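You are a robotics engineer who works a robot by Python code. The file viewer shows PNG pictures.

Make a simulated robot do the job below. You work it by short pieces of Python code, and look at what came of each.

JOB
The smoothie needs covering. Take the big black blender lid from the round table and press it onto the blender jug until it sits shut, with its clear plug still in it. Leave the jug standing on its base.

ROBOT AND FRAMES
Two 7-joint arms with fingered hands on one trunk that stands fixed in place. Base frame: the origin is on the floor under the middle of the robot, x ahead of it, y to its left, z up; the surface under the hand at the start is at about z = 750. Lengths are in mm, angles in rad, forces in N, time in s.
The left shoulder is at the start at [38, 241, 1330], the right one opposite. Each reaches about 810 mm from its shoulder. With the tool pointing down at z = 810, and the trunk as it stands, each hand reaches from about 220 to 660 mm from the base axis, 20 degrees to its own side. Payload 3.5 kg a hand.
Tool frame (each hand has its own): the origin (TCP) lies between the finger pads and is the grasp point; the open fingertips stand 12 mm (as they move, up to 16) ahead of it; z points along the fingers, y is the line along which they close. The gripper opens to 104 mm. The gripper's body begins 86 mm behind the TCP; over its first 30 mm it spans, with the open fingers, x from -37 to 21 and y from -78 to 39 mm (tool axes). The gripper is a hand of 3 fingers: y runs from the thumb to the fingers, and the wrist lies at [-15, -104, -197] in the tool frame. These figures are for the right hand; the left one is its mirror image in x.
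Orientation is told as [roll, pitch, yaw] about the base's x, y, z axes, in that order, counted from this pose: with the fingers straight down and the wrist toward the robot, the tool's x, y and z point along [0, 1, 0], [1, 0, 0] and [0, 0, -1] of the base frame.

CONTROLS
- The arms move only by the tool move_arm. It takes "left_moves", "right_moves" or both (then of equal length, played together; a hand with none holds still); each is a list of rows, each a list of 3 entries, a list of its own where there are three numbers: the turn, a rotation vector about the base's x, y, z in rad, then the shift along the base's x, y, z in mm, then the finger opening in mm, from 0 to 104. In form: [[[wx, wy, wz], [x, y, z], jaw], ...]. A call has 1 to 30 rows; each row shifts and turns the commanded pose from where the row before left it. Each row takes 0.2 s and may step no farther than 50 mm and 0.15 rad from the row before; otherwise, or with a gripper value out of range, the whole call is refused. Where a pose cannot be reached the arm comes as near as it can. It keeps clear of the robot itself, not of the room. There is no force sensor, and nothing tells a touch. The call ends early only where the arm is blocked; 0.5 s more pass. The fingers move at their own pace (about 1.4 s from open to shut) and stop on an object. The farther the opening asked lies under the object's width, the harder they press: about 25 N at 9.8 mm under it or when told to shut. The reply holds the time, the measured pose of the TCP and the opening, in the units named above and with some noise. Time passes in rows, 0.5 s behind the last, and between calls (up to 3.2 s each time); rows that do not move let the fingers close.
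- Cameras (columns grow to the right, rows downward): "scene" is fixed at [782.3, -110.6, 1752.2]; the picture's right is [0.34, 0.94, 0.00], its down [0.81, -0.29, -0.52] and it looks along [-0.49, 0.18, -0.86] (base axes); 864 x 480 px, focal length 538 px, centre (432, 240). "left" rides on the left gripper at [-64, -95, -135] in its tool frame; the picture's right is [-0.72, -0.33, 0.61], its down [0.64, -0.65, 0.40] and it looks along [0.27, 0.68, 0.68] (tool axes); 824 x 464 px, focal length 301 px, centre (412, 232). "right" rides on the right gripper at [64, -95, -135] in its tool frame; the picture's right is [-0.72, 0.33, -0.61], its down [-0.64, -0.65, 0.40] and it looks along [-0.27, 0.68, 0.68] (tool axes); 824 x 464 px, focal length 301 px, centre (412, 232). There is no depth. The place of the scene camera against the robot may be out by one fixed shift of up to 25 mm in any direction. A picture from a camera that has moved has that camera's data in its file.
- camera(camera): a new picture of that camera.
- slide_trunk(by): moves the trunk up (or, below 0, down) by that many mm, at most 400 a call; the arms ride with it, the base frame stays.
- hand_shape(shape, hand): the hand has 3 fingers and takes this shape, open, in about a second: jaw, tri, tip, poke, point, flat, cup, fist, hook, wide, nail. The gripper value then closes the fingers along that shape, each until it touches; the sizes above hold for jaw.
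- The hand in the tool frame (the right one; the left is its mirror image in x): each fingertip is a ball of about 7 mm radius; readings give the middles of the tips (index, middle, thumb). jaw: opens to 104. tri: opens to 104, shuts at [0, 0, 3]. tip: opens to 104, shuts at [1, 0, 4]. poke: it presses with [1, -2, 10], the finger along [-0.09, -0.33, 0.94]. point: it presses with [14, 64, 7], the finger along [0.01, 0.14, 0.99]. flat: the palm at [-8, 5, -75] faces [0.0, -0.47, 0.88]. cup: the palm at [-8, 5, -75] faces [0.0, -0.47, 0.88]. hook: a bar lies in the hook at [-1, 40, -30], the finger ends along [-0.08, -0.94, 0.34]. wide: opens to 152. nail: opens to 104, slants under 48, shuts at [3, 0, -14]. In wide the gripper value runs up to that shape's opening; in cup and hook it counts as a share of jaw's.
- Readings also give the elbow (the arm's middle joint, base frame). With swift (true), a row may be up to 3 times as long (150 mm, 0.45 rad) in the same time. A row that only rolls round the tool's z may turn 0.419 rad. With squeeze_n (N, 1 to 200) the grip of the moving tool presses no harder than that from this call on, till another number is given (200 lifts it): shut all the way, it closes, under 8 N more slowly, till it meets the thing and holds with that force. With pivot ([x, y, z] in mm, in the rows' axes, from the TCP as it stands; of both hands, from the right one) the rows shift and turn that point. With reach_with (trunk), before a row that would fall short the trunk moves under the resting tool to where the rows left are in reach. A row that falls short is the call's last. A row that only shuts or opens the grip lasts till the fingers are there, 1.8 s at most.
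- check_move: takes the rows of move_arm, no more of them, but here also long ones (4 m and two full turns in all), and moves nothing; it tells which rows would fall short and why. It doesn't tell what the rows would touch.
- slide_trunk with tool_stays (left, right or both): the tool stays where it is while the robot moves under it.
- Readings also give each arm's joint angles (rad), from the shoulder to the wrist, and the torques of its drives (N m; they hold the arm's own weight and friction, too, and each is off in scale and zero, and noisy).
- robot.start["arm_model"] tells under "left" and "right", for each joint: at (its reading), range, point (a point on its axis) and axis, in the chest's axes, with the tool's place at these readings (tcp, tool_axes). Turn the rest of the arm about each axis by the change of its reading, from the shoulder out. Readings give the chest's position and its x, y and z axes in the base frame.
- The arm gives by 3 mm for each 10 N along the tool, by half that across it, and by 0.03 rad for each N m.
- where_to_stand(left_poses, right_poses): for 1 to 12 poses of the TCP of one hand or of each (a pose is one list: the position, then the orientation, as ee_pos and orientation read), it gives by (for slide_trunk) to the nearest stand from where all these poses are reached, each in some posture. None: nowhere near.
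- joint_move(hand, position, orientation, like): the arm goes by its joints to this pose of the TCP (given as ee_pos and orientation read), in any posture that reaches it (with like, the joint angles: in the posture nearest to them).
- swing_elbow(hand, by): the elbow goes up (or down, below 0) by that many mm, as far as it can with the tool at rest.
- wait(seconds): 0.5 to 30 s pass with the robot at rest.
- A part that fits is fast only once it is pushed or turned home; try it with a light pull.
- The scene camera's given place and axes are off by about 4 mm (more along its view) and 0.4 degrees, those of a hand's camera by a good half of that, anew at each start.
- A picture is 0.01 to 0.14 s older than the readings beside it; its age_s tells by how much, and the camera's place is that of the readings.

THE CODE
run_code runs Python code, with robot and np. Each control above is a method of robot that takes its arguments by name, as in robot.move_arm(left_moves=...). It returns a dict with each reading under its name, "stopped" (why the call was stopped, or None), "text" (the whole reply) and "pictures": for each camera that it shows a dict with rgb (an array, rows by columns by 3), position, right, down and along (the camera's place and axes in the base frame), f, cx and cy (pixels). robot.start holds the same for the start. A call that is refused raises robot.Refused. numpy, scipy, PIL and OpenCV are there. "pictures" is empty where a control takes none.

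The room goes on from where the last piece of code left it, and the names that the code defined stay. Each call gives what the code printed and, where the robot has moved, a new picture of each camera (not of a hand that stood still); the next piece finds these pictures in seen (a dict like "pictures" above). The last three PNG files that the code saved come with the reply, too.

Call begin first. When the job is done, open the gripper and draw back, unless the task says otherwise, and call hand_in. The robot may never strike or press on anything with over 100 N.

Request:
begin()

```text
The code runs in /workdir/runs/start0.
t: 0.0
left_ee_pos: [444.8, 150.3, 1340.6]
left_orientation: [-0.001, 0.0, 0.003]
left_width: 103.6
left_shape: jaw
left_fingertips: [[-6.6, 57.7, 2.3], [11.4, 58.5, 4.6], [0.1, -59.0, 1.5]]
left_joint angles: [1.737, 0.592, -0.958, 1.944, 1.246, -1.983, 1.148]
left_joint torques: [12.26, 0.38, 6.01, 0.07, -0.55, 0.36, 0.09]
left_elbow: [297.1, 391.8, 1376.9]
right_ee_pos: [485.7, -218.3, 1275.6]
right_orientation: [-0.001, -0.001, 0.0]
right_width: 103.7
right_shape: jaw
right_fingertips: [[6.8, 57.6, 2.6], [-11.1, 59.1, 4.1], [-0.1, -58.5, 2.2]]
right_joint angles: [1.492, 0.784, -0.895, 1.955, -2.037, 1.817, -2.211]
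right_joint torques: [12.15, 0.37, 4.88, 0.36, -0.45, -0.43, 0.14]
right_elbow: [270.1, -436.4, 1318.2]
trunk travel left (down, up): [-425.0, 329.0]
chest position: [18.1, 0.3, 1329.8]
chest axes: [[0.9988, 0.0004, -0.0494], [-0.0004, 1.0, 0.0], [0.0494, 0.0, 0.9988]]
at 0 s; pictures: scene, right, left
```

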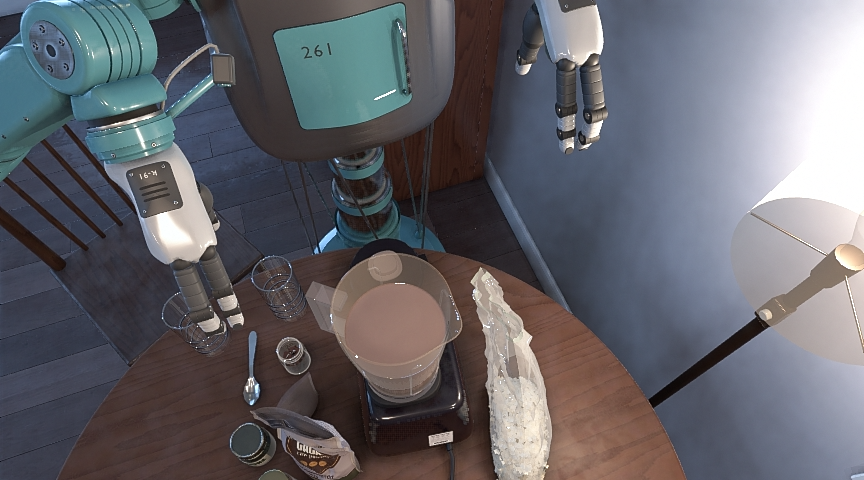

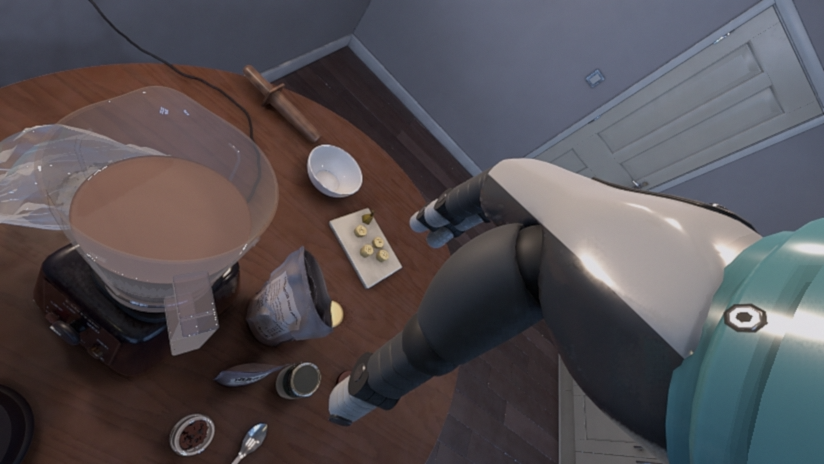

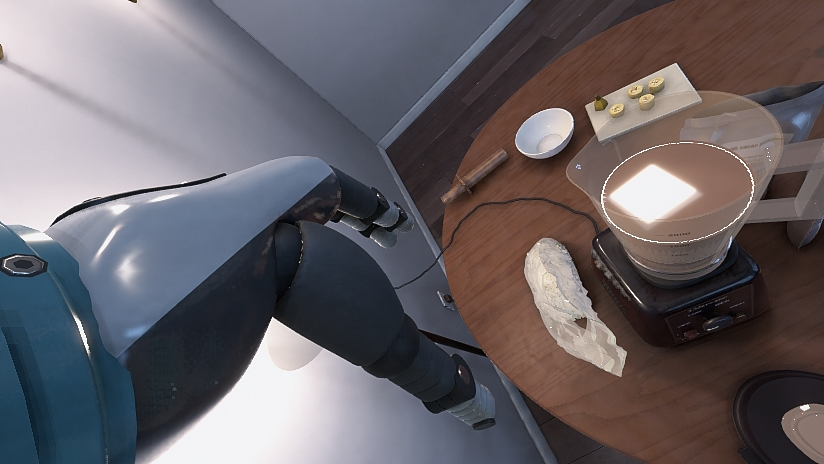

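```python
import numpy as np, cv2
from PIL import Image
from scipy.spatial.transform import Rotation as R
S=robot.start
print(S.keys())
P0=S['pictures']
for k,p in P0.items():
    print(k,{a:(np.round(b,4) if a!='rgb' else b.shape) for a,b in p.items()})
print(S['arm_model'])
def crop(p,x0,y0,x1,y1,s,name,gamma=1.0):
    im=p['rgb'][y0:y1,x0:x1]
    im=cv2.resize(im,None,fx=s,fy=s,interpolation=cv2.INTER_CUBIC)
    if gamma!=1: im=(255*(im/255.)**gamma).astype(np.uint8)
    Image.fromarray(im).save(name)
crop(P0['scene'],280,210,520,480,4,'a.png',0.7)
crop(P0['left'],540,60,824,464,3,'b.png',0.7)
crop(P0['right'],0,60,320,464,3,'c.png',0.7)
```

```text
dict_keys(['stopped', 'text', 't', 'left_ee_pos', 'left_orientation', 'left_width', 'left_shape', 'left_fingertips', 'left_joint angles', 'left_joint torques', 'left_elbow', 'right_ee_pos', 'right_orientation', 'right_width', 'right_shape', 'right_fingertips', 'right_joint angles', 'right_joint torques', 'right_elbow', 'trunk travel left (down, up)', 'chest position', 'chest axes', 'pictures', 'arm_model'])
scene {'position': array([ 782.3, -110.6, 1752.2]), 'right': array([0.3412, 0.94  , 0.    ]), 'down': array([ 0.805 , -0.2922, -0.5164]), 'along': array([-0.4854,  0.1762, -0.8564]), 'f': np.float64(537.8), 'cx': np.float64(432.0), 'cy': np.float64(240.0), 'age_s': np.float64(0.093), 'rgb': (480, 864, 3)}
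right {'position': array([ 390.3, -153. , 1412.5]), 'right': array([ 0.3272, -0.7192,  0.6129]), 'down': array([-0.652 , -0.6413, -0.4045]), 'along': array([ 0.684 , -0.2673, -0.6788]), 'f': np.float64(301.1), 'cx': np.float64(412.0), 'cy': np.float64(232.0), 'age_s': np.float64(0.109), 'rgb': (464, 824, 3)}
left {'position': array([ 349.9,   86.8, 1476.7]), 'right': array([-0.3255, -0.7197, -0.6133]), 'down': array([-0.6545,  0.6397, -0.4031]), 'along': array([ 0.6824,  0.2701, -0.6792]), 'f': np.float64(301.1), 'cx': np.float64(412.0), 'cy': np.float64(232.0), 'age_s': np.float64(0.105), 'rgb': (464, 824, 3)}
{'left': {'at': [1.73713, 0.59236, -0.95853, 1.9443, 1.24547, -1.98304, 1.1486], 'range': [[-1.15192, 2.96706], [-0.40143, 2.56563], [-2.56563, 2.56563], [0.03491, 2.51327], [-2.86234, 2.86234], [-2.00713, 2.00713], [-3.00197, 3.00197]], 'point': [[20.0, 173.5, 0.0], [20.0, 240.5, 0.0], [94.0, 291.0, 12.4], [277.0, 389.4, 59.9], [305.5, 322.8, 119.1], [311.6, 164.5, 222.9], [346.8, 164.6, 180.6]], 'axis': [[0.0, -1.0, 0.0], [-0.1655, 0.0, 0.9862], [-0.8182, -0.5584, -0.1373], [0.452, -0.4768, -0.7539], [-0.0324, 0.8358, -0.548], [-0.7002, -0.4102, -0.5843], [-0.6405, -0.0007, 0.768]], 'slides': [False, False, False, False, False, False, False], 'tcp': [425.7, 149.6, 31.0], 'tool_axes': [[-0.0009, 1.0, 0.0001], [0.9988, 0.0009, 0.0493], [0.0493, 0.0002, -0.9988]]}, 'right': {'at': [1.49313, 0.78278, -0.89588, 1.95564, -2.0361, 1.81706, -2.21116], 'range': [[-1.15192, 2.96706], [-0.40143, 2.56563], [-2.56563, 2.56563], [0.03491, 2.51327], [-2.86234, 2.86234], [-2.00713, 2.00713], [-3.00197, 3.00197]], 'point': [[20.0, -173.5, 0.0], [20.0, -240.5, 0.0], [83.9, -304.3, -5.0], [250.3, -437.3, 0.1], [301.3, -380.9, 54.6], [355.9, -233.6, 160.3], [391.2, -233.6, 118.1]],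 'axis': [[0.0, -1.0, 0.0], [-0.0776, 0.0, -0.997], [0.7068, -0.7053, -0.055], [-0.3787, -0.4429, 0.8127], [0.2885, 0.7778, 0.5584], [-0.616, 0.5973, -0.5137], [0.6406, 0.0003, -0.7679]], 'slides': [False, False, False, False, False, False, False], 'tcp': [470.0, -218.5, -31.5], 'tool_axes': [[-0.0004, 1.0, 0.0], [0.9988, 0.0004, 0.0495], [0.0495, 0.0, -0.9988]]}}
at 0 s; pictures: a.png, b.png, c.png
```

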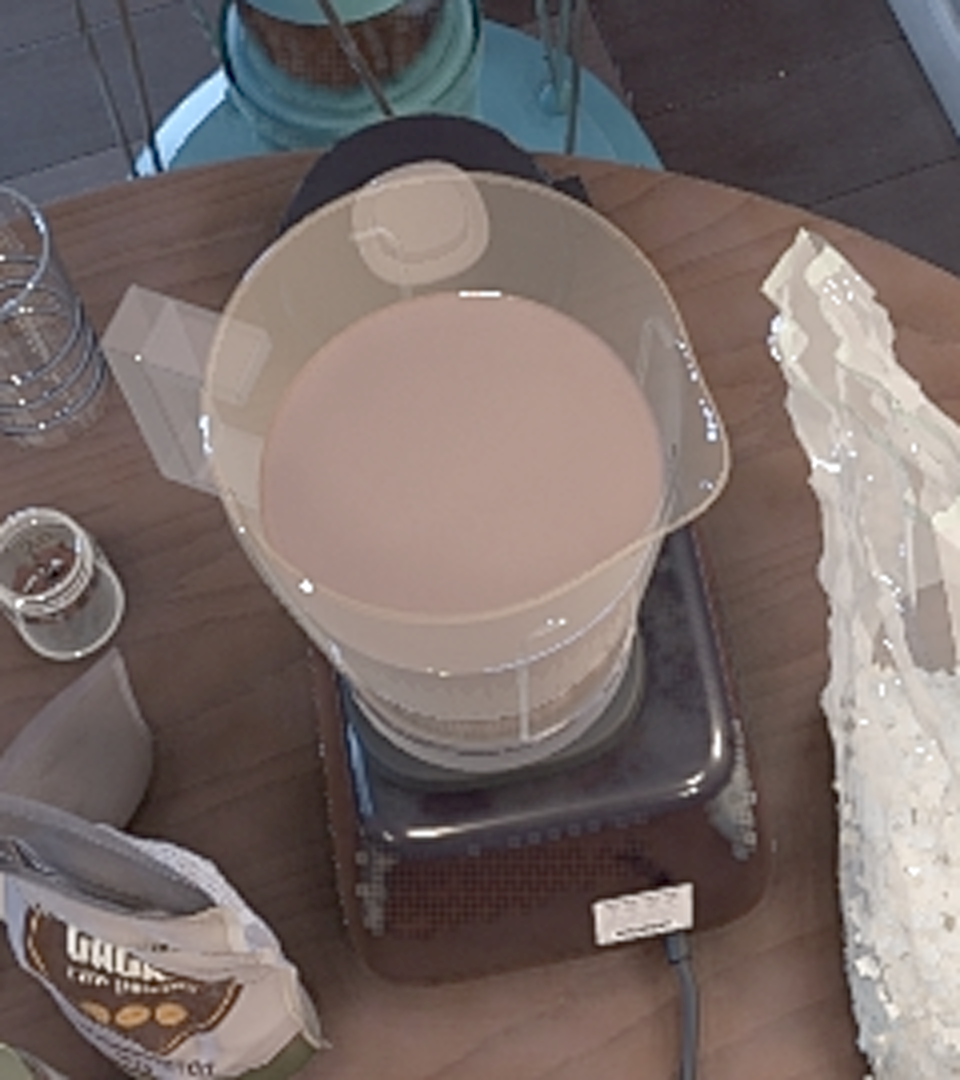

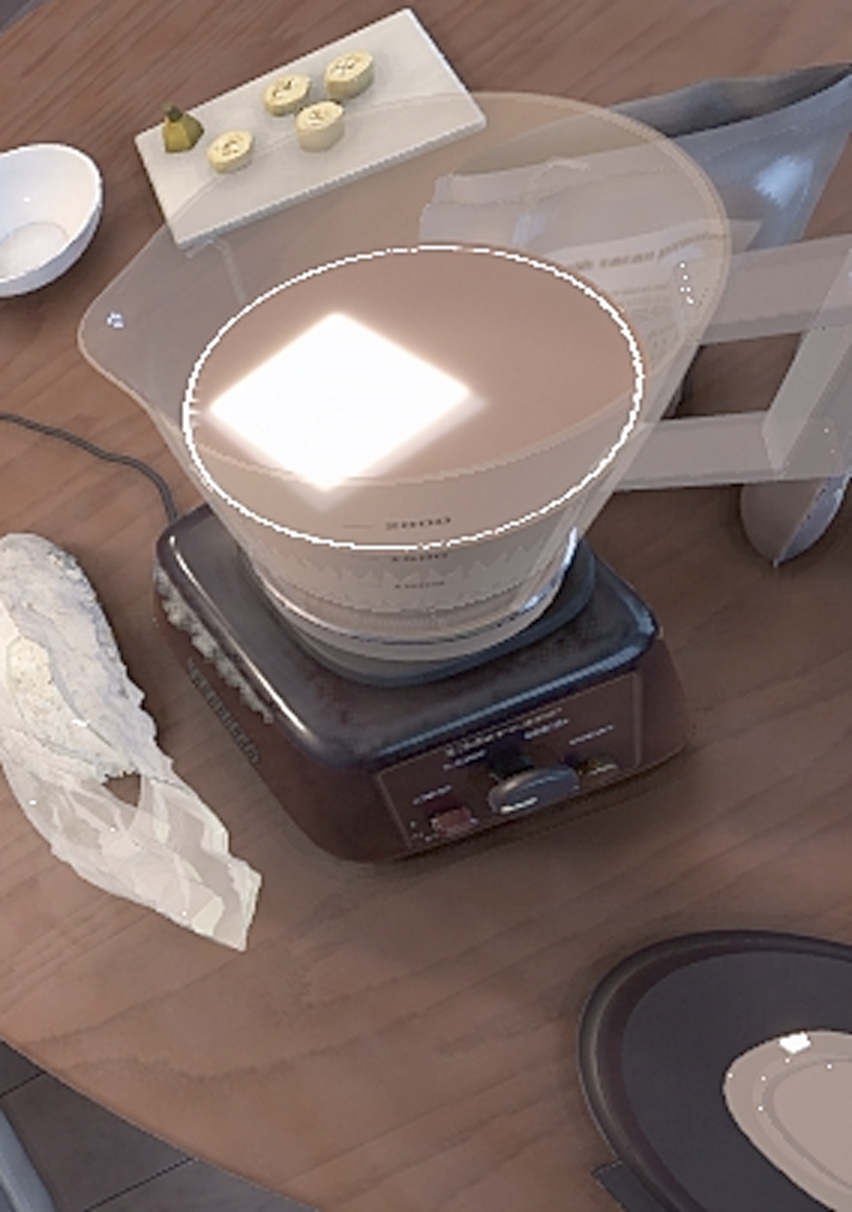

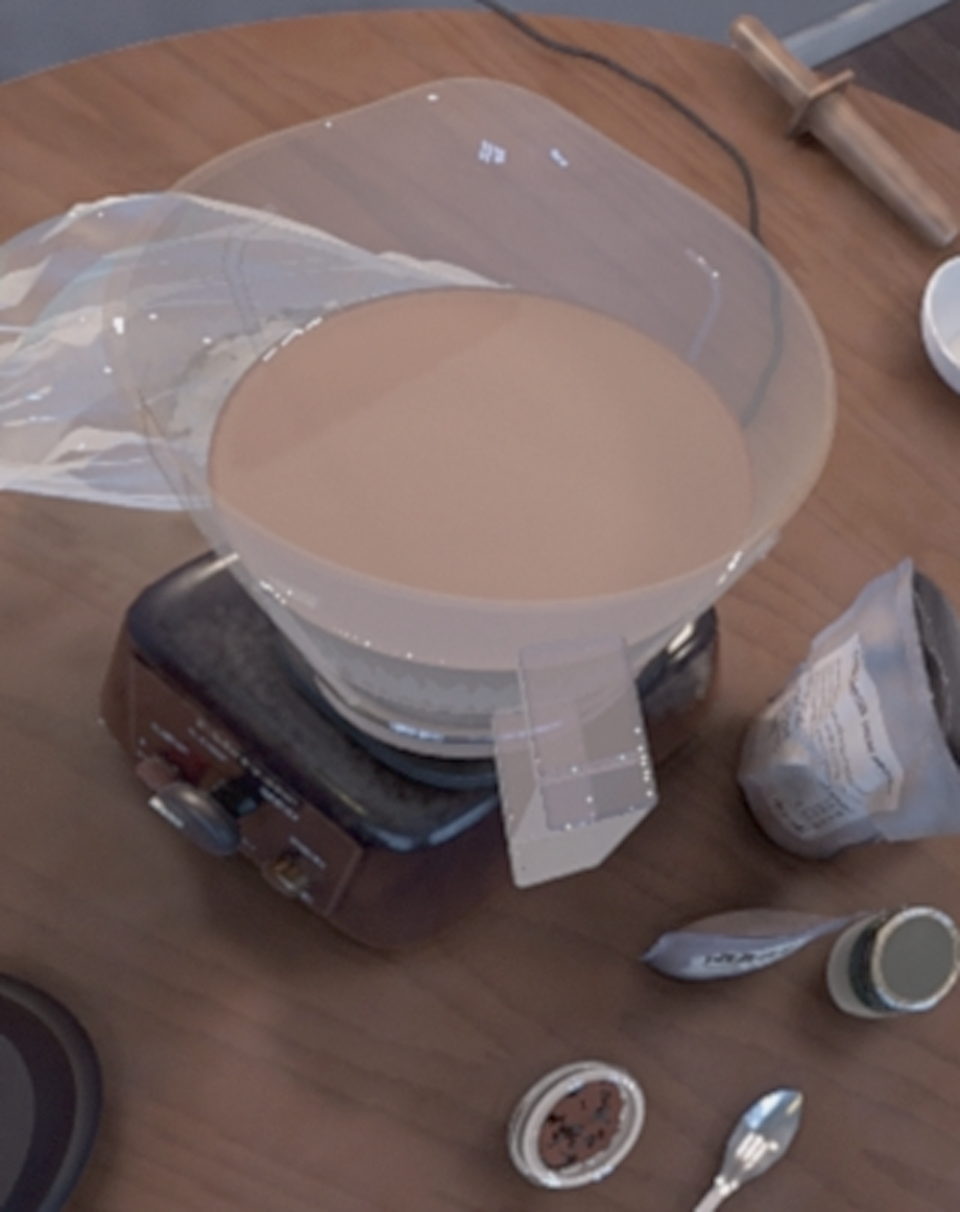

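```python
from scipy.optimize import least_squares
def ray(p,u,v):
    d=np.array(p['along'])+np.array(p['right'])*(u-p['cx'])/p['f']+np.array(p['down'])*(v-p['cy'])/p['f']
    return np.array(p['position'],float),d/np.linalg.norm(d)
def onz(p,u,v,z):
    o,d=ray(p,u,v); return o+d*(z-o[2])/d[2]
def proj(p,X):
    X=np.atleast_2d(X)-np.array(p['position'])
    z=X@np.array(p['along'])
    return np.stack([p['cx']+p['f']*(X@np.array(p['right']))/z,p['cy']+p['f']*(X@np.array(p['down']))/z],1)
def tri(*obs):
    A=np.zeros((3,3));b=np.zeros(3)
    for p,u,v in obs:
        o,d=ray(p,u,v);M=np.eye(3)-np.outer(d,d);A+=M;b+=M@o
    X=np.linalg.solve(A,b)
    return X,[np.round(proj(p,X)[0]-[u,v],1) for p,u,v in obs]
def un(pts,x0,y0,s): return [((x+.5)/s+x0-.5,(y+.5)/s+y0-.5) for x,y in pts]
rimS=un([(455,170),(340,192),(260,258),(212,350),(203,420),(225,505),(300,588),(430,622),(520,605),(560,188),(640,258)],280,210,4)
rimL=un([(490,92),(600,106),(690,160),(730,250),(690,345),(600,415),(450,470),(330,482),(400,100),(300,135)],540,60,3)
rimR=un([(832,390),(810,305),(750,235),(800,495),(700,570),(530,601),(400,590),(280,545),(170,460),(110,350),(125,245)],0,60,3)
def res(x,sets):
    r=[]
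    for p,pts in sets:
        for u,v in pts:
            X=onz(p,u,v,x[2]); r.append(np.hypot(X[0]-x[0],X[1]-x[1])-x[3])
    return np.array(r)
for sets in ([(P0['scene'],rimS),(P0['left'],rimL),(P0['right'],rimR)],[(P0['left'],rimL),(P0['right'],rimR)]):
    f=least_squares(res,[500,0,1100,80],args=(sets,));print(f.x,np.round(f.fun,1))
print('spout',tri((P0['scene'],*un([(728,470)],280,210,4)[0]),(P0['left'],*un([(80,340)],540,60,3)[0]),(P0['right'],*un([(470,78)],0,60,3)[0])))
print('plug',tri((P0['scene'],385,265),(P0['left'],818,432)))
for z in (750,770,790):
    print(z,onz(P0['left'],733,410,z),onz(P0['left'],785,370,z),onz(P0['right'],33,425,z),onz(P0['scene'],388,238,z))
```

```text
[ 518.37345326  -61.28470157 1162.20812661   71.71479888] [ 1.4  5.1  4.7  4.9  5.7  6.1  5.5  1.9 -0.9  0.4 -4.2 -2.8 -2.4 -2.5
 -1.  -0.  -0.1  0.8  3.  -2.2 -3.5 -1.9  1.2  1.8 -3.8 -5.  -5.3 -3.6
 -2.8 -1.8 -0.1  1.4]
[ 519.18884133  -58.02908248 1162.74195903   71.30454715] [-0.2  0.9  1.   2.1  2.1  1.   0.5  1.6 -0.4 -2.9  0.2  1.9  1.1 -0.3
 -1.1 -1.9 -1.  -1.2 -1.5 -1.1 -0.7]
spout (array([ 570.81995327,    7.51157891, 1162.14124895]), [array([ 3.6, -1.6]), array([ 2. , -1.1]), array([3.5, 2.9])])
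plug (array([275.87553098, -20.59907716, 813.61950563]), [array([2.5, 0.6]), array([6.5, 0.6])])
750 [326.06845712  31.76702451 750.        ] [340.59230401 -60.12039055 750.        ] [333.80842519 -65.06655298 750.        ] [176.73284823   7.13432145 750.        ]
770 [326.72434106  33.28162409 770.        ] [340.84846738 -56.07689556 770.        ] [335.51383123 -67.72114761 770.        ] [188.8176048    4.78480396 770.        ]
790 [327.380225    34.79622366 790.        ] [341.10463075 -52.03340057 790.        ] [337.21923726 -70.37574223 790.        ] [200.90236137   2.43528647 790.        ]
at 0 s; pictures: none, as the robot has not moved
```

```python
sc=P0['scene']
for n,u,v,z in [('glass1 base',290,306,750),('glass2 base',210,341,750),('jar',296,363,750),('spoon end',252,332,750),('wallA',487,172,0),('wallB',560,303,0),('bag end',482,270,760),('table edge',440,251,750),('edge',330,252,750),('edge',250,281,750),('edge',560,305,750),('base corner',372,453,750),('base corner',470,432,750)]:
    print(n,np.round(onz(sc,u,v,z)))
for z in (850,870,890): print(z,np.round(onz(sc,272,273,z)),np.round(onz(sc,183,312,z)))
for z in (1300,1400,1500): print('lamp',z,np.round(onz(sc,733,260,z)),np.round(onz(sc,850,257,z)))
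print(onz(P0['left'],660,347,750),onz(P0['left'],770,308,750),onz(P0['right'],130,376,750),onz(P0['right'],35,300,750))
R0=np.array([[0,1,0],[1,0,0],[0,0,-1.]]).T
def Rm(o): return R.from_euler('xyz',o).as_matrix()@R0
def Eo(M): return R.from_matrix(M@R0.T).as_euler('xyz')
for pose in ([300,120,1050,0,0,-1.57],[300,100,950,0,0,-1.57],[280,-20,800,0,0,-1.57],[519,-58,1180,0,0,-1.57],[519,-58,1180,0,0,-0.8],[280,-20,800,0,0,-0.8]):
    print('L',pose,robot.where_to_stand(left_poses=[pose])['text'])
for pose in ([300,-150,1050,0,0,1.57],[280,-20,800,0,0,1.57],[519,-58,1180,0,0,1.57],[519,-58,1180,0,0,0.8],[280,-20,800,0,0,0.8],[280,-20,800,0,0,0]):
    print('R',pose,robot.where_to_stand(right_poses=[pose])['text'])
```

```text
glass1 base [ 263. -228.  750.]
glass2 base [ 283. -391.  750.]
jar [ 384. -243.  750.]
spoon end [ 292. -310.  750.]
wallA [-441.  574.    0.]
wallB [190. 588.   0.]
bag end [324. 167. 760.]
table edge [246. 102. 750.]
edge [ 168. -121.  750.]
edge [ 179. -294.  750.]
edge [448. 287. 750.]
base corner [ 589. -153.  750.]
base corner [615.  23. 750.]
850 [ 236. -234.  850.] [ 260. -401.  850.]
870 [ 248. -231.  870.] [ 272. -395.  870.]
890 [ 260. -228.  890.] [ 283. -388.  890.]
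lamp 1300 [ 646.  246. 1300.] [ 681.  354. 1300.]
lamp 1400 [ 676.  168. 1400.] [ 704.  252. 1400.]
lamp 1500 [ 706.   89. 1500.] [ 726.  149. 1500.]
[439.13047149  44.25250177 750.        ] [ 412.54816423 -117.30110721  750.        ] [ 420.41332656 -107.38552139  750.        ] [445.05374786  57.42595697 750.        ]
L [300, 120, 1050, 0, 0, -1.57] by: 0.0
L [300, 100, 950, 0, 0, -1.57] by: 0.0
L [280, -20, 800, 0, 0, -1.57] by: 0.0
L [519, -58, 1180, 0, 0, -1.57] by: 0.0
L [519, -58, 1180, 0, 0, -0.8] by: 0.0
L [280, -20, 800, 0, 0, -0.8] by: 0.0
R [300, -150, 1050, 0, 0, 1.57] by: 0.0
R [280, -20, 800, 0, 0, 1.57] by: 0.0
R [519, -58, 1180, 0, 0, 1.57] by: 0.0
R [519, -58, 1180, 0, 0, 0.8] by: 0.0
R [280, -20, 800, 0, 0, 0.8] by: 0.0
R [280, -20, 800, 0, 0, 0] by: 0.0
at 0 s; pictures: scene
```

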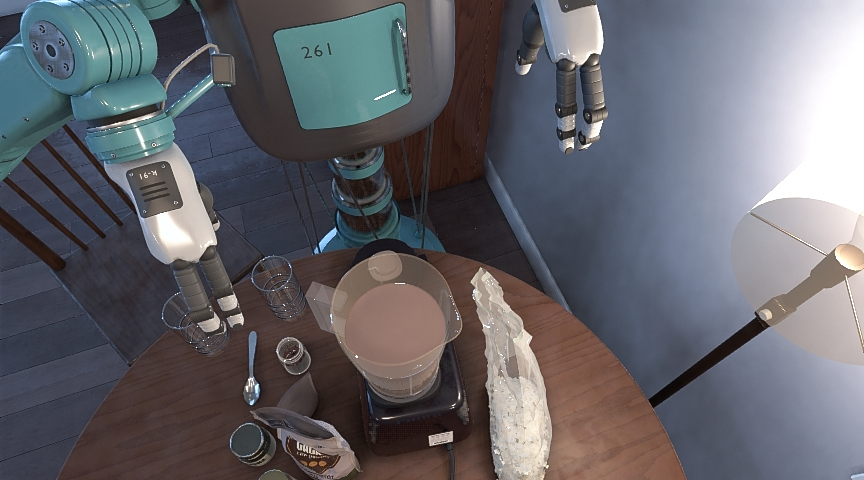

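```python
last={k:v for k,v in S.items()}
def upd(r):
    global last
    for k,v in r.items():
        if k!='pictures': last[k]=v
    return r
jaw={'left':104,'right':104}
def rows_to(hand,pos,ori=None,j=None,step=35,astep=0.11,start=None,M=None):
    p0,M0=start if start else (np.array(last[hand+'_ee_pos']),Rm(last[hand+'_orientation']))
    M1=M if M is not None else (M0 if ori is None else Rm(ori))
    w=R.from_matrix(M1@M0.T).as_rotvec(); d=np.array(pos,float)-p0
    n=max(1,int(np.ceil(max(np.linalg.norm(d)/step,np.linalg.norm(w)/astep))))
    j=jaw[hand] if j is None else j
    return [[(w/n).tolist(),(d/n).tolist(),float(j)] for _ in range(n)],(np.array(pos,float),M1)
def show(r,hand):
    print(r['stopped'],'|',hand,r[hand+'_ee_pos'],r[hand+'_orientation'],'w',r[hand+'_width'],'elb',r[hand+'_elbow'],'q',r[hand+'_joint angles'],'chest',r['chest position'])
def go(hand,pos,ori=None,j=None,step=35,astep=0.11,M=None,**kw):
    rows,_=rows_to(hand,pos,ori,j,step,astep,M=M)
    if j is not None: jaw[hand]=j
    for i in range(0,len(rows),30):
        r=upd(robot.move_arm(**{hand+'_moves':rows[i:i+30]},**kw))
        if r['stopped']: break
    show(r,hand)
    return r
def chk(hand,*wps):
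    st=None;rows=[]
    for pos,ori in wps:
        rr,st=rows_to(hand,pos,ori,start=st,step=1e4,astep=10); rows+=rr
    t=robot.check_move(**{hand+'_moves':rows})['text'];print(t)
chk('right',([320,-220,1276],[0,0,0.5]),([300,-170,1080],[0,0,1.57]))
```

```text
right hand would fall short: row 2 (row 2: joint 4, 7 at its end (1 is at the shoulder); short by 93.0 mm and 0.524 rad; another posture of the arm reaches the last pose; with reach_with the robot looks for a place from which the rows are in reach)
right fingertips at the last pose, as now bent (base frame): [[294.0, -112.0, 1077.0], [311.0, -111.0, 1076.0], [300.0, -229.0, 1079.0]]
at 0 s; pictures: scene
```

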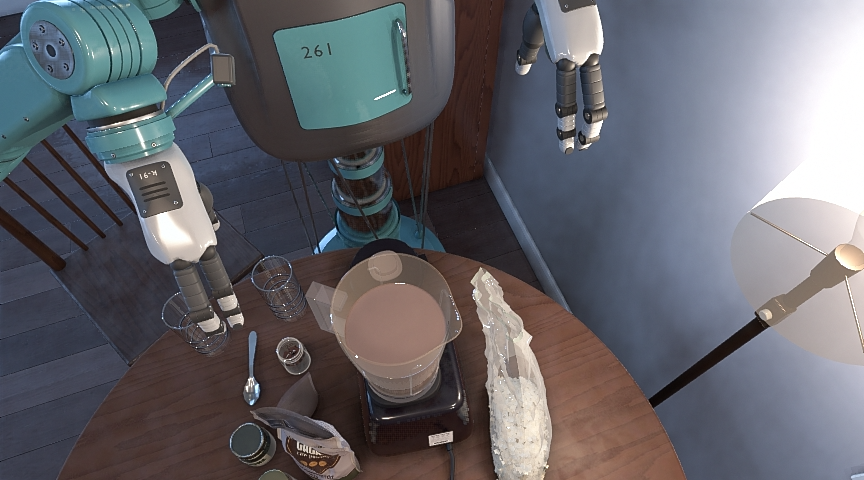

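```python
AM=S['arm_model']
def fk(hand,q,cp=None,ca=None,pts=False):
    m=AM[hand]; cp=np.array(last['chest position']) if cp is None else np.array(cp); ca=np.array(last['chest axes']).T if ca is None else ca
    Rr=np.eye(3);t=np.zeros(3);PP=[]
    for i in range(7):
        a=np.array(m['axis'][i]);a=a/np.linalg.norm(a);p=np.array(m['point'][i])
        PP.append(cp+ca@(Rr@p+t))
        Ri=R.from_rotvec(a*(q[i]-m['at'][i])).as_matrix()
        t=Rr@(p-Ri@p)+t;Rr=Rr@Ri
    pos=cp+ca@(Rr@np.array(m['tcp'])+t);M=ca@Rr@np.array(m['tool_axes']).T
    return (pos,M,PP) if pts else (pos,M)
print(fk('right',S['right_joint angles']),fk('left',S['left_joint angles']))
def ik(hand,pos,M,q0,dz=0,reg=2.0):
    rg=np.array(AM[hand]['range']);cp=np.array(last['chest position'])+[0,0,dz]
    q0=np.clip(q0,rg[:,0]+1e-3,rg[:,1]-1e-3)
    def f(q):
        p,m=fk(hand,q,cp)
        return np.r_[p-pos,300*R.from_matrix(m@M.T).as_rotvec(),reg*(q-q0)]
    s=least_squares(f,q0,bounds=(rg[:,0],rg[:,1]))
    return s.x,np.linalg.norm(s.fun[:6]),fk(hand,s.x,cp,pts=True)[2][3]
np.set_printoptions(precision=3,suppress=True,linewidth=160)
for hand,sg in (('right',1),('left',-1)):
    q=np.array(S[hand+'_joint angles'])
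    for pos,yaw in (([400,-200*sg,1200],0.3),([330,-200*sg,1080],0.6),([300,-170*sg,1000],1.0),([300,-150*sg,950],1.57),([280,-20,800],1.57),([280,-20,800],0.8),([280,-20,800],0)):
        q,e,el=ik(hand,np.array(pos),Rm([0,0,yaw*sg]),q);print(hand,pos,yaw,q,round(e,1),el.round())
```

```text
(array([ 486.3261664 , -218.76253363, 1274.96185767]), array([[ 1.60949514e-03,  1.00004561e+00,  4.34133957e-05],
       [ 9.99998702e-01, -1.60952754e-03,  5.48819420e-04],
       [ 5.48925815e-04,  4.25620686e-05, -1.00004660e+00]])) (array([ 444.67630673,  149.91470266, 1339.79628402]), array([[-3.27123743e-04,  1.00003717e+00, -5.03760257e-04],
       [ 1.00000044e+00,  3.32624662e-04,  1.16332621e-06],
       [-7.41824100e-05, -5.03946578e-04, -1.00003676e+00]]))
right [400, -200, 1200] 0.3 [ 1.26   1.008 -0.871  2.359 -1.962  1.596 -2.248] 0.0 [ 213. -484. 1283.]
right [330, -200, 1080] 0.6 [ 0.91   1.271 -1.047  2.513 -2.175  1.101 -2.488] 10.5 [ 133. -521. 1266.]
right [300, -170, 1000] 1.0 [ 0.765  1.214 -1.226  2.433 -2.261  0.851 -2.885] 0.0 [ 131. -513. 1237.]
right [300, -150, 950] 1.57 [ 1.811  0.75  -2.566  2.18  -2.188  0.166 -3.002] 16.4 [ 270. -434. 1349.]
right [280, -20, 800] 1.57 [ 1.16   0.383 -2.206  1.656 -2.414  0.253 -2.881] 0.0 [ 289. -331. 1185.]
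right [280, -20, 800] 0.8 [ 0.116  0.417 -0.941  1.799 -2.862  0.858 -3.002] 25.7 [  74. -341. 1045.]
right [280, -20, 800] 0 [ 1.123  0.013 -2.394  1.764 -2.862  1.439 -0.741] 0.2 [ 293. -225. 1166.]
left [400, 200, 1200] 0.3 [ 1.353  1.041 -0.981  2.358  1.199 -1.539  0.919] 0.0 [ 209.  489. 1298.]
left [330, 200, 1080] 0.6 [ 0.998  1.28  -1.143  2.513  0.963 -1.079  0.675] 10.4 [ 135.  522. 1274.]
left [300, 170, 1000] 1.0 [ 0.852  1.22  -1.322  2.433  0.871 -0.828  0.286] 0.0 [ 136.  515. 1244.]
left [300, 150, 950] 1.57 [ 0.866  1.036 -1.365  2.132  1.383 -0.836 -0.636] 0.1 [ 172.  486. 1211.]
left [280, -20, 800] 1.57 [ 0.631  0.397 -1.465  1.589  0.921 -0.715 -0.458] 0.0 [ 199.  331. 1089.]
left [280, -20, 800] 0.8 [ 0.114  0.283 -1.031  1.751  0.022 -0.916  0.299] 0.0 [  72.  301. 1034.]
left [280, -20, 800] 0 [-0.104 -0.    -0.921  1.656 -0.663 -1.189  1.025] 0.0 [   9.  218. 1028.]
at 0 s; pictures: none, as the robot has not moved
```

```python
chk('left',([400,130,1200],[0,0,-0.4]),([340,100,1050],[0,0,-0.8]),([300,80,950],[0,0,-1.1]))
r=go('left',[410,130,1220],[0,0,-0.4])
```

```text
every row is in reach
left fingertips at the last pose, as now bent (base frame): [[321.0, 25.0, 947.0], [336.0, 32.0, 946.0], [273.0, 132.0, 948.0]]
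None | left [407.1, 127.8, 1223.5] [0.005, -0.001, -0.4] w 103.6 elb [266.2, 438.2, 1319.1] q [1.518, 0.803, -1.117, 2.265, 1.204, -1.567, 0.981] chest [17.8, -0.0, 1333.6]
at 1 s; pictures: scene, left
```

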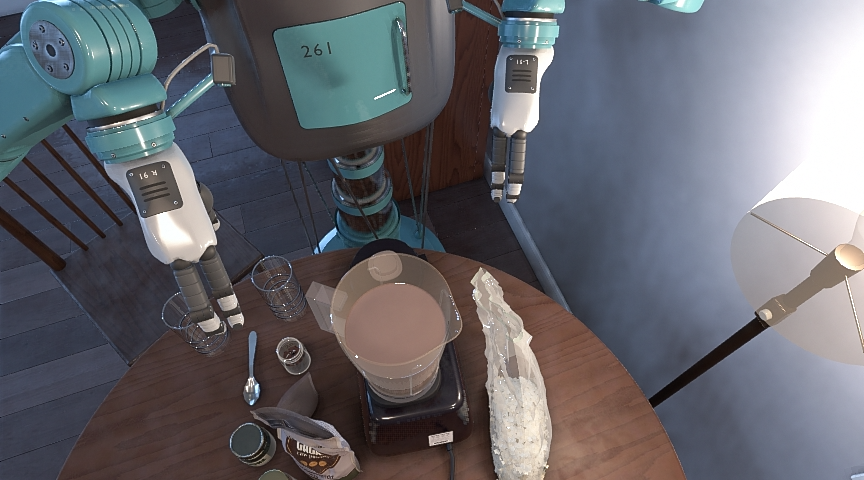

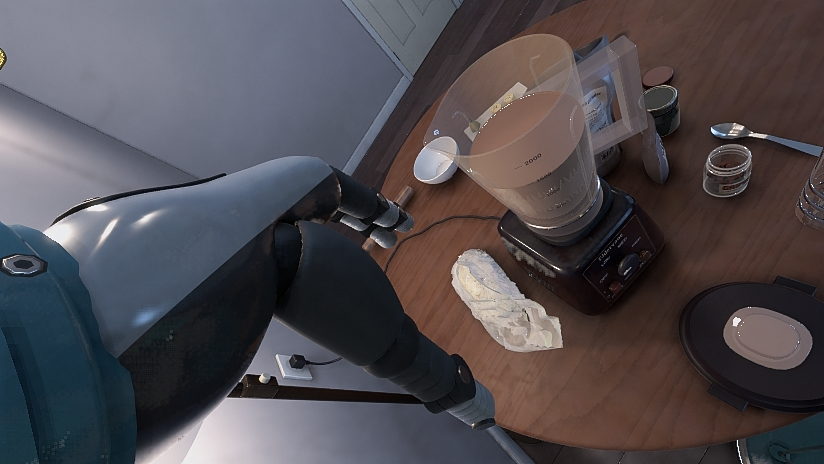

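```python
V=[P0['left'],seen['left']]
r=go('left',[360,90,1080],[0,0,-0.75])
V.append(robot.camera(camera='left')['pictures']['left'])
Image.fromarray(V[-1]['rgb']).save('a.png')
if r['left_elbow'][1]<490:
    r=go('left',[310,70,930],[0,0,-1.1])
    V.append(robot.camera(camera='left')['pictures']['left'])
    crop(V[-1],400,60,824,464,3,'b.png',0.6)
```

```text
None | left [362.0, 90.2, 1076.2] [-0.006, -0.001, -0.754] w 103.6 elb [241.5, 448.9, 1241.8] q [1.187, 0.841, -1.337, 2.372, 0.867, -1.22, 0.775] chest [17.4, 0.7, 1331.0]
None | left [308.4, 70.5, 931.4] [-0.001, 0.004, -1.098] w 103.6 elb [215.0, 436.8, 1182.4] q [0.93, 0.801, -1.581, 2.182, 0.621, -0.848, 0.445] chest [17.3, 0.7, 1331.4]
at 4 s; pictures: scene, left, a.png, b.png
```

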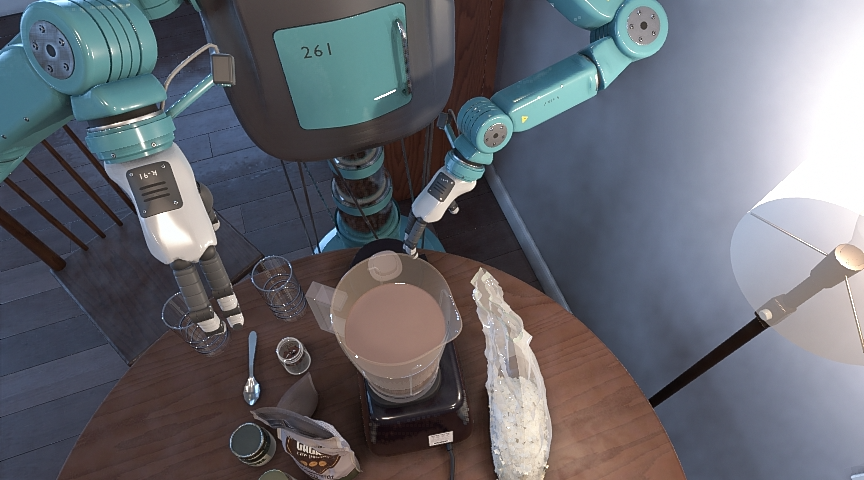

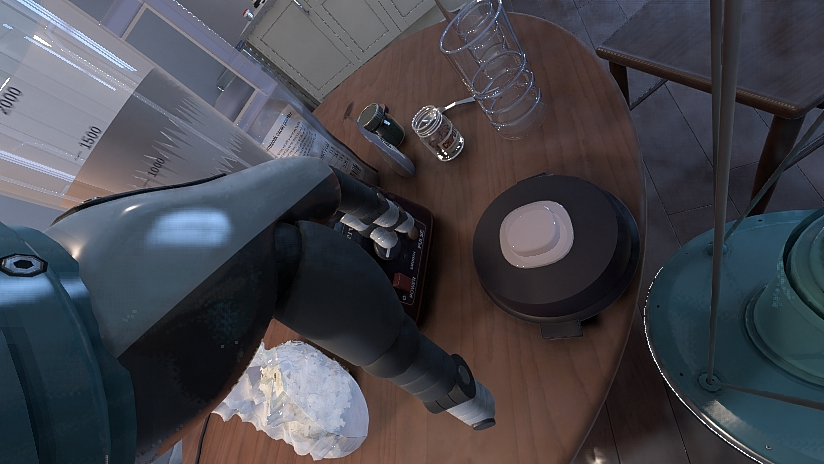

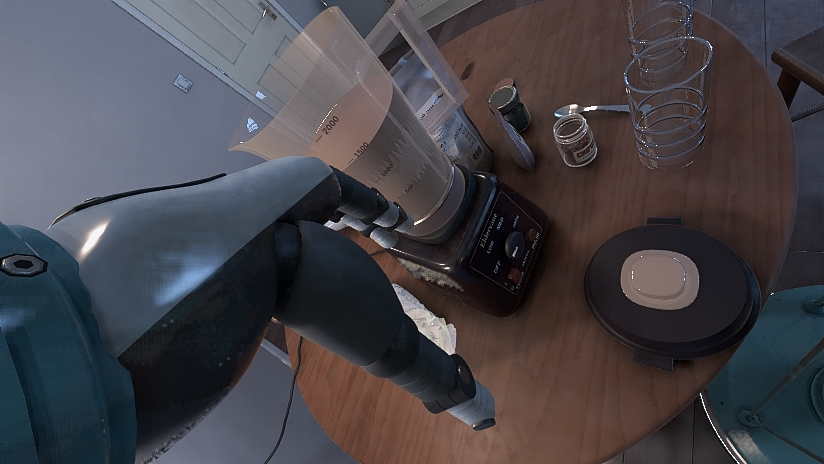

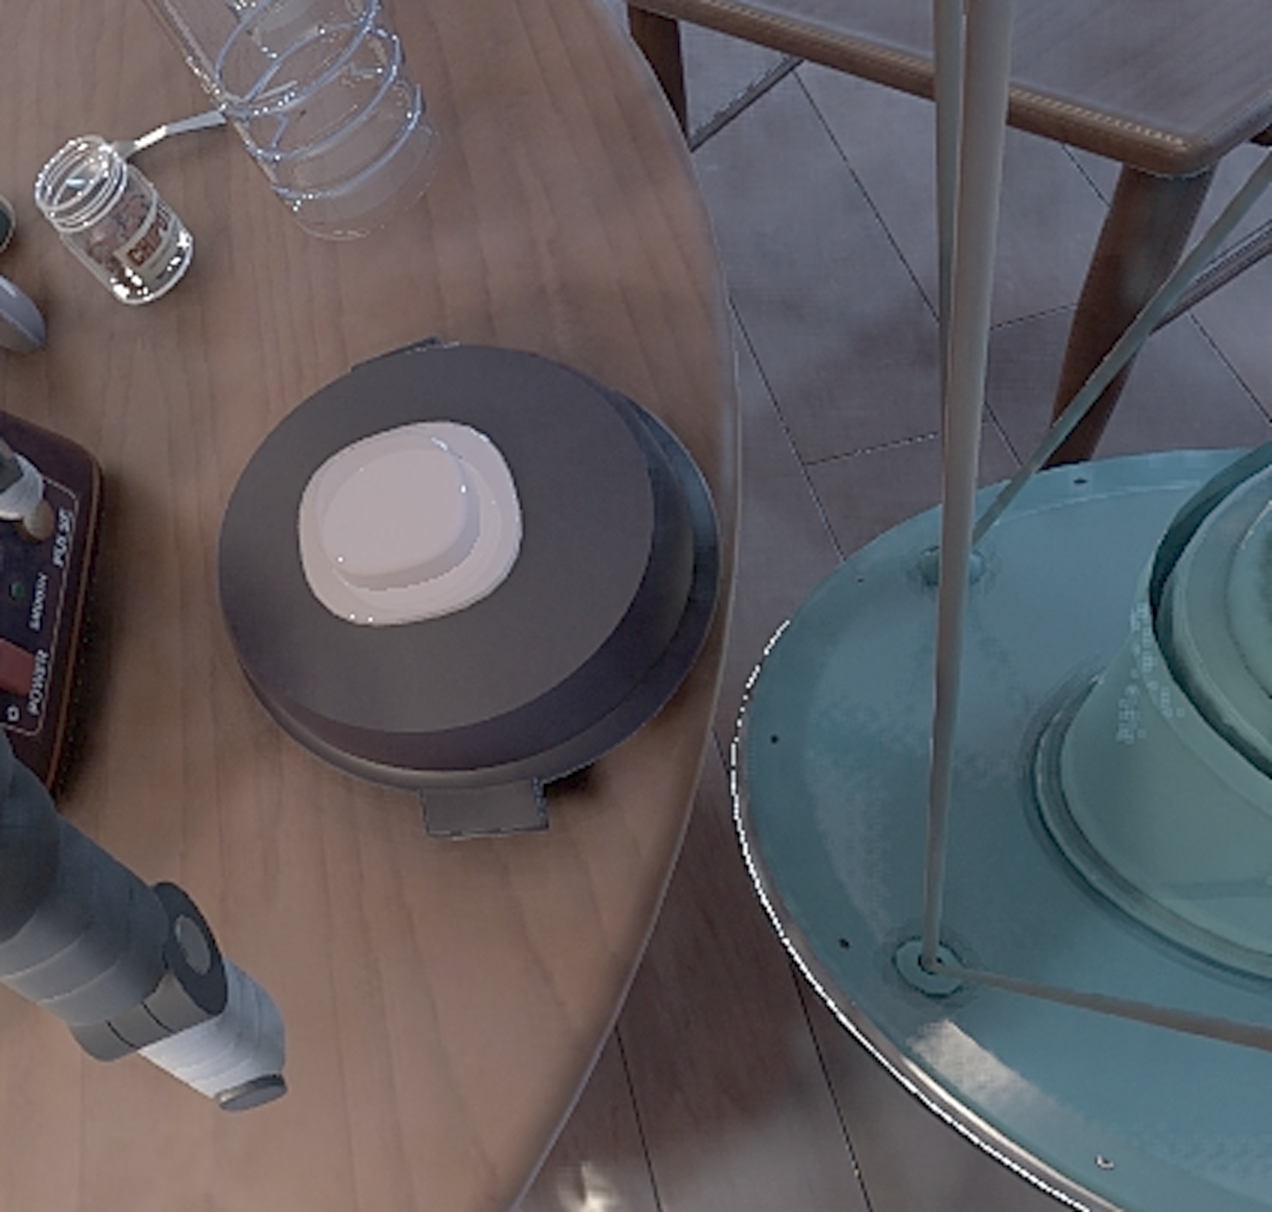

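```python
chk('left',([300,170,860],[0,0,-1.3]))
r=go('left',[300,170,850],[0,0,-1.3])
V.append(robot.camera(camera='left')['pictures']['left'])
crop(V[2],570,200,780,390,5,'a.png',0.55)
crop(V[3],460,160,660,350,5,'b.png',0.55)
c=proj(V[4],[270,-20,780])[0].astype(int);print(c)
crop(V[4],c[0]-100,c[1]-90,c[0]+100,c[1]+90,5,'c.png',0.55)
```

```text
every row is in reach
left fingertips at the last pose, as now bent (base frame): [[312.0, 113.0, 857.0], [329.0, 117.0, 856.0], [286.0, 227.0, 857.0]]
None | left [302.6, 172.6, 848.6] [0.005, -0.005, -1.303] w 103.7 elb [189.5, 475.9, 1214.5] q [1.03, 0.983, -1.899, 1.918, 1.025, -0.332, -0.215] chest [17.5, 0.6, 1331.4]
[458 131]
at 5 s; pictures: scene, left, a.png, b.png, c.png
```

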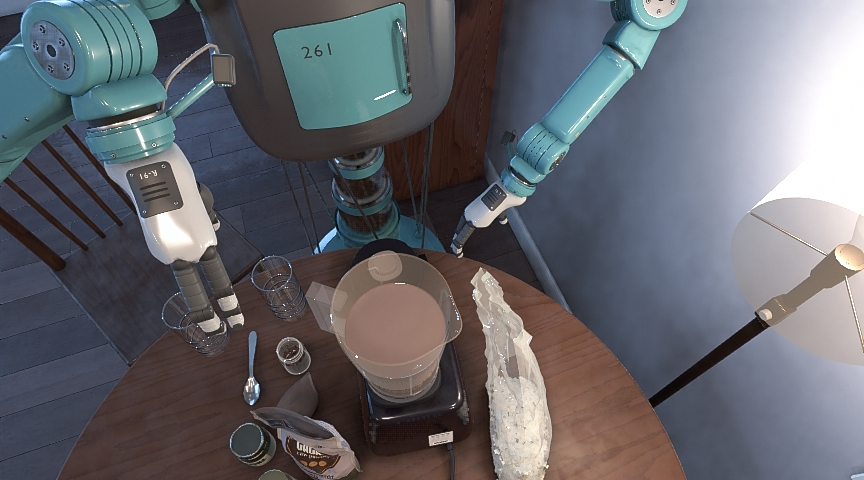

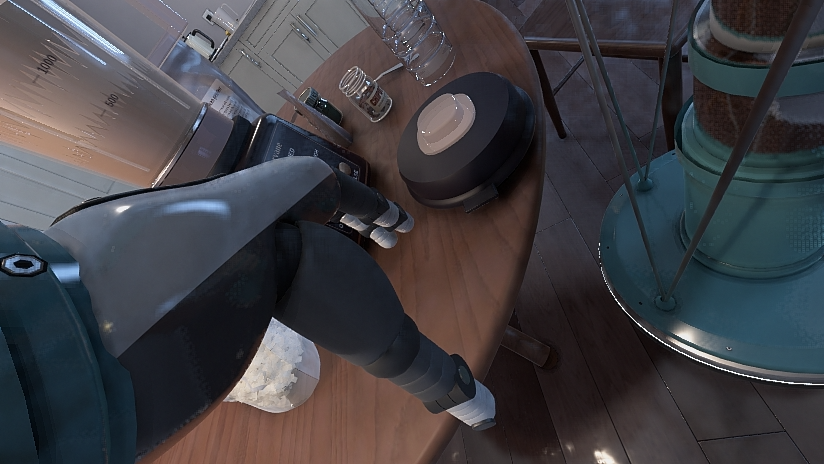

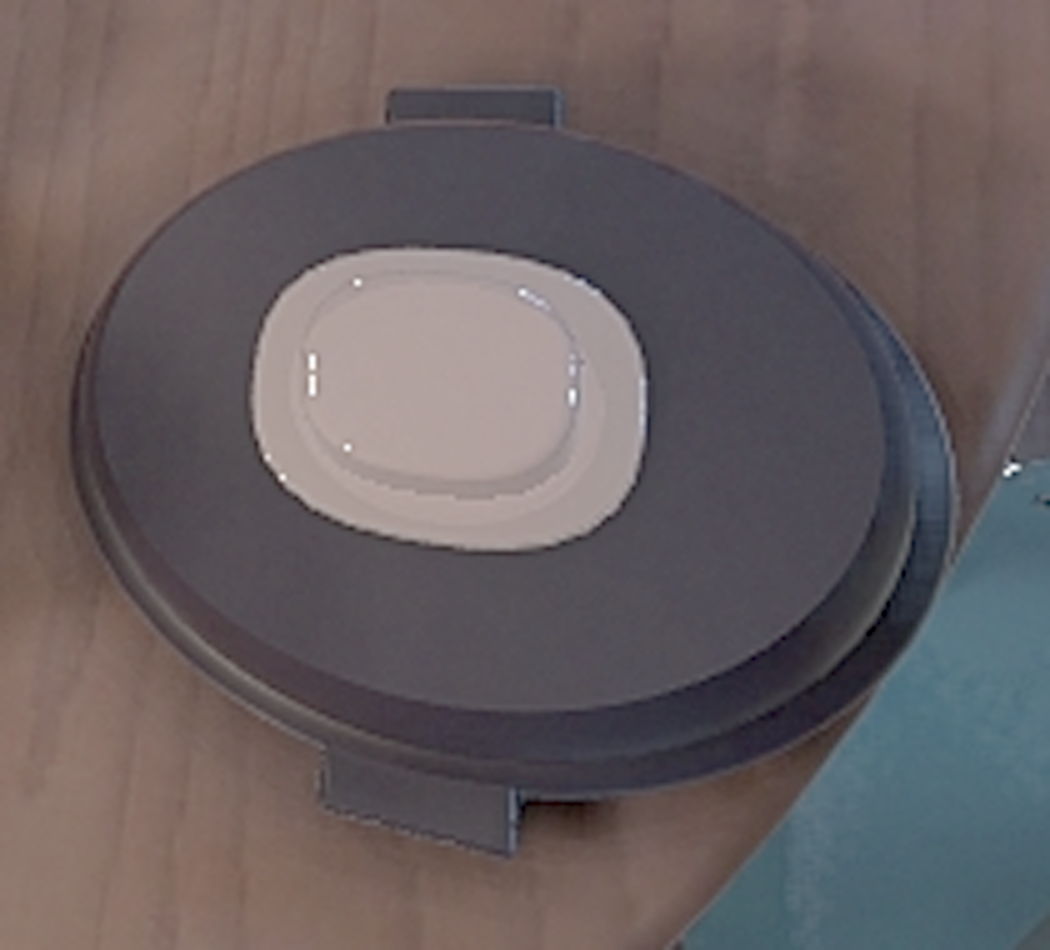

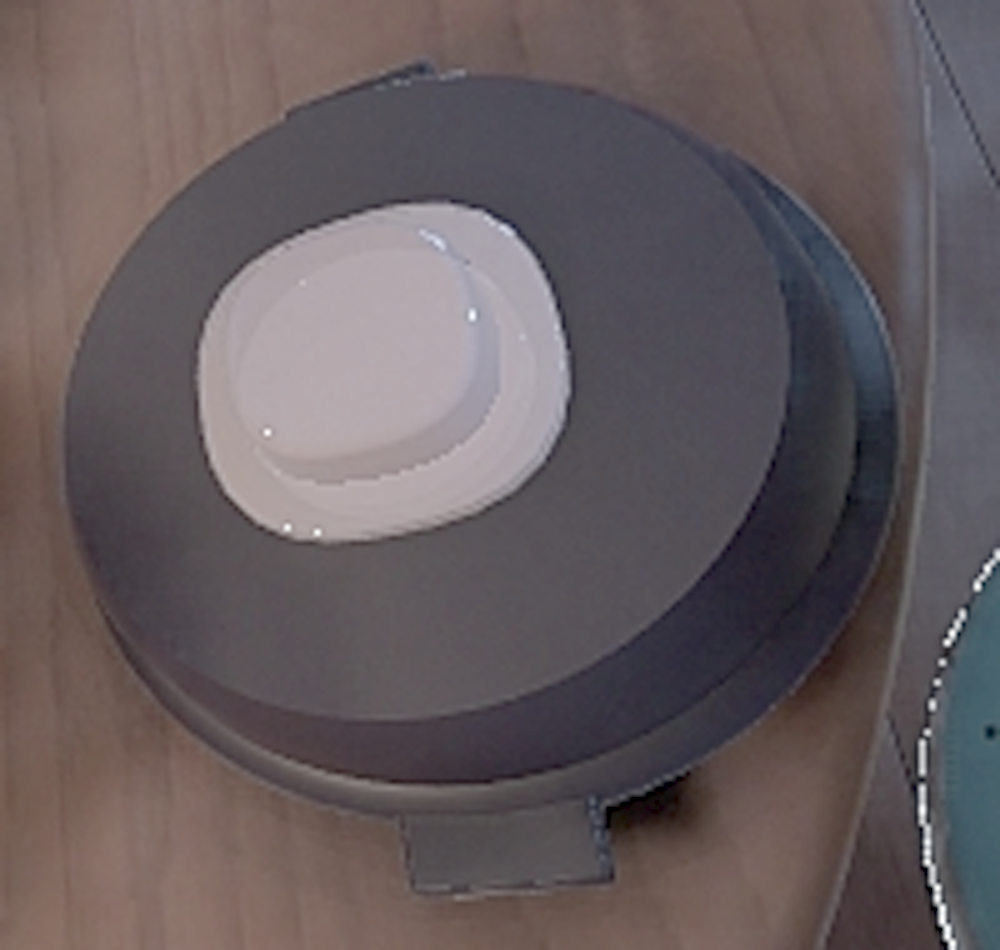

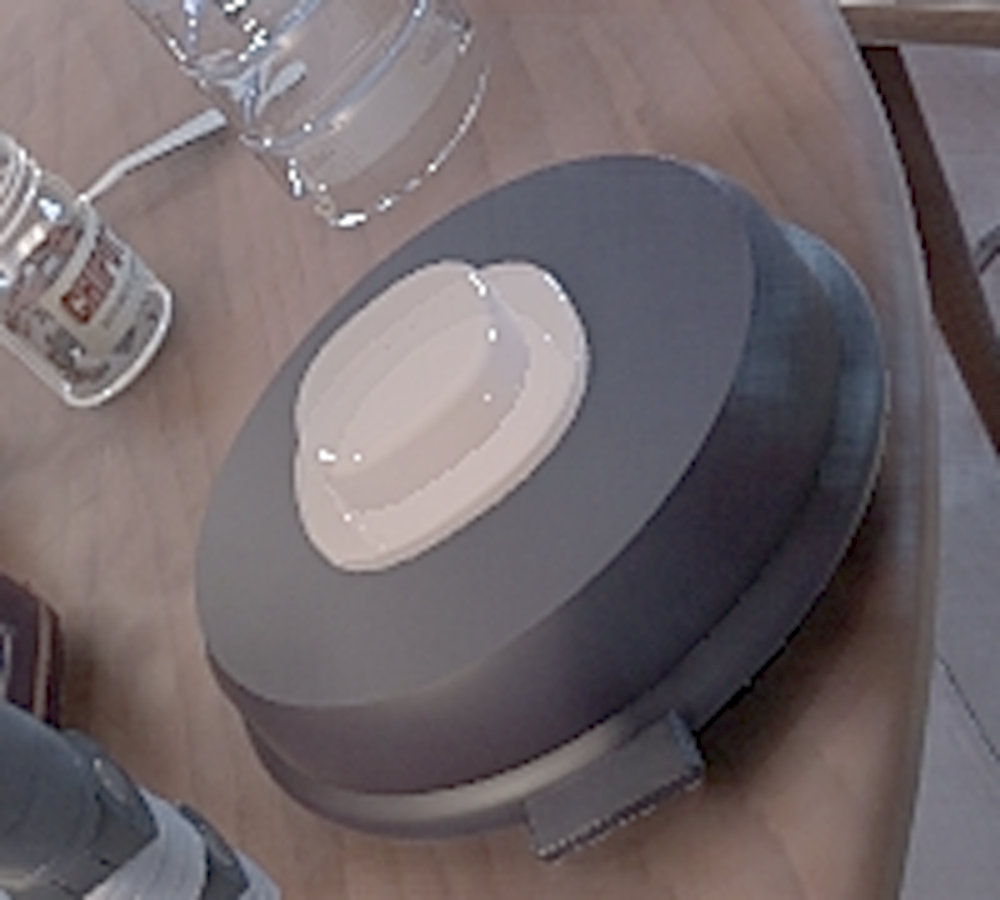

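```python
u2=lambda p:un(p,570,200,5);u3=lambda p:un(p,460,160,5);u4=lambda p:un(p,358,41,5)
crown=[(V[2],u2([(97,400),(130,520),(250,640),(400,700),(540,712),(700,688),(830,600),(885,450),(850,320),(700,180),(470,124),(250,168)])),
(V[3],u3([(65,430),(100,580),(220,690),(370,720),(560,680),(720,550),(790,360),(750,210),(620,100),(480,75),(200,178),(100,300)])),
(V[4],u4([(197,590),(220,665),(320,706),(450,680),(600,580),(715,420),(752,270),(720,190),(620,155),(500,190),(240,430)]))]
foot=[(V[2],u2([(300,700),(420,748),(560,765),(720,730),(860,630),(915,490)])),
(V[3],u3([(200,715),(300,765),(420,785),(600,750),(760,650),(850,500),(850,370)])),
(V[4],u4([(280,765),(400,795),(550,755),(700,645),(800,510),(838,380)]))]
flange=[(V[2],u2([(70,420),(110,560),(220,685),(640,790),(800,745),(920,635),(957,500),(915,360)])),
(V[3],u3([(160,700),(270,780),(370,812),(700,760),(830,650),(900,440),(860,290),(780,190)])),
(V[4],u4([(300,805),(420,838),(760,675),(850,550),(888,400),(850,275)]))]
for n,s in (('crown',crown),('foot',foot),('flange',flange)):
    f=least_squares(res,[270,-20,790,70],args=(s,));print(n,f.x,np.round(f.fun,1))
print('tab1',tri((V[2],*u2([(323,806)])[0]),(V[3],*u3([(415,892)])[0]),(V[4],*u4([(543,858)])[0])))
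print('tab2',tri((V[2],*u2([(514,853)])[0]),(V[3],*u3([(612,880)])[0]),(V[4],*u4([(703,775)])[0])))
print('tab3',tri((V[2],*u2([(560,90)])[0]),(V[3],*u3([(428,62)])[0])))
print('knob',tri((V[2],*u2([(440,378)])[0]),(V[3],*u3([(355,340)])[0]),(V[4],*u4([(395,365)])[0])))
pf=[(V[2],u2([(252,390),(300,505),(480,550),(600,525),(648,400),(600,288),(420,247),(300,275)])),(V[3],u3([(198,390),(230,500),(320,542),(480,510),(570,380),(520,235),(430,202),(260,262)])),(V[4],u4([(296,480),(360,570),(480,510),(588,360),(530,264)]))]
f=least_squares(res,[270,-20,790,30],args=(pf,));print('plug flange',f.x,np.round(f.fun,1))
```

```text
crown [275.368 -17.146 796.904  66.548] [ 0.   1.   1.2  0.5 -0.2  0.8  0.6  0.1  0.5  1.4  0.7  0.8 -0.6  0.3  0.7 -0.4 -0.5 -0.6 -0.2  0.4  0.9 -0.  -1.3 -0.9 -0.3  0.1 -1.1 -0.2  0.2 -1.3 -1.
 -0.5 -0.1 -1.3  0.3]
foot [275.951 -18.085 773.921  73.695] [-1.   0.2  0.8 -0.1 -0.5 -0.3  0.2 -0.1 -0.3 -0.5  0.7  1.  -0.4  0.7 -0.5  0.1  0.1  0.1 -0.4]
flange [275.246 -18.11  763.303  78.845] [ 0.7 -0.2  0.2  0.1  0.9  0.7  0.6  0.6  0.3 -0.5 -0.9 -0.2  0.2 -0.5 -1.  -0.4  0.4 -1.   0.8  0.5 -0.8 -0.4]
tab1 (array([291.346,  72.621, 769.343]), [array([-0.2, -0.3]), array([0.4, 0.3]), array([-0.1, -0.1])])
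tab2 (array([259.078,  72.163, 767.231]), [array([-0.5,  0.2]), array([ 0.5, -0.4]), array([-0.1, -0. ])])
tab3 (array([ 259.47 , -109.974,  763.068]), [array([ 0.2, -0.1]), array([-0.1,  0. ])])
knob (array([273.807, -15.62 , 815.899]), [array([0.5, 0.1]), array([-1., -0.]), array([ 0.5, -0.1])])
plug flange [275.171 -17.046 800.986  35.466] [-1.4  1.8 -1.   0.8 -2.   1.6 -0.9  1.6 -1.5  0.6 -0.1  0.1 -0.4  0.3  0.2 -0.6 -0.3  1.5 -1.   0.1  0.8]
at 5 s; pictures: none, as the robot has not moved
```

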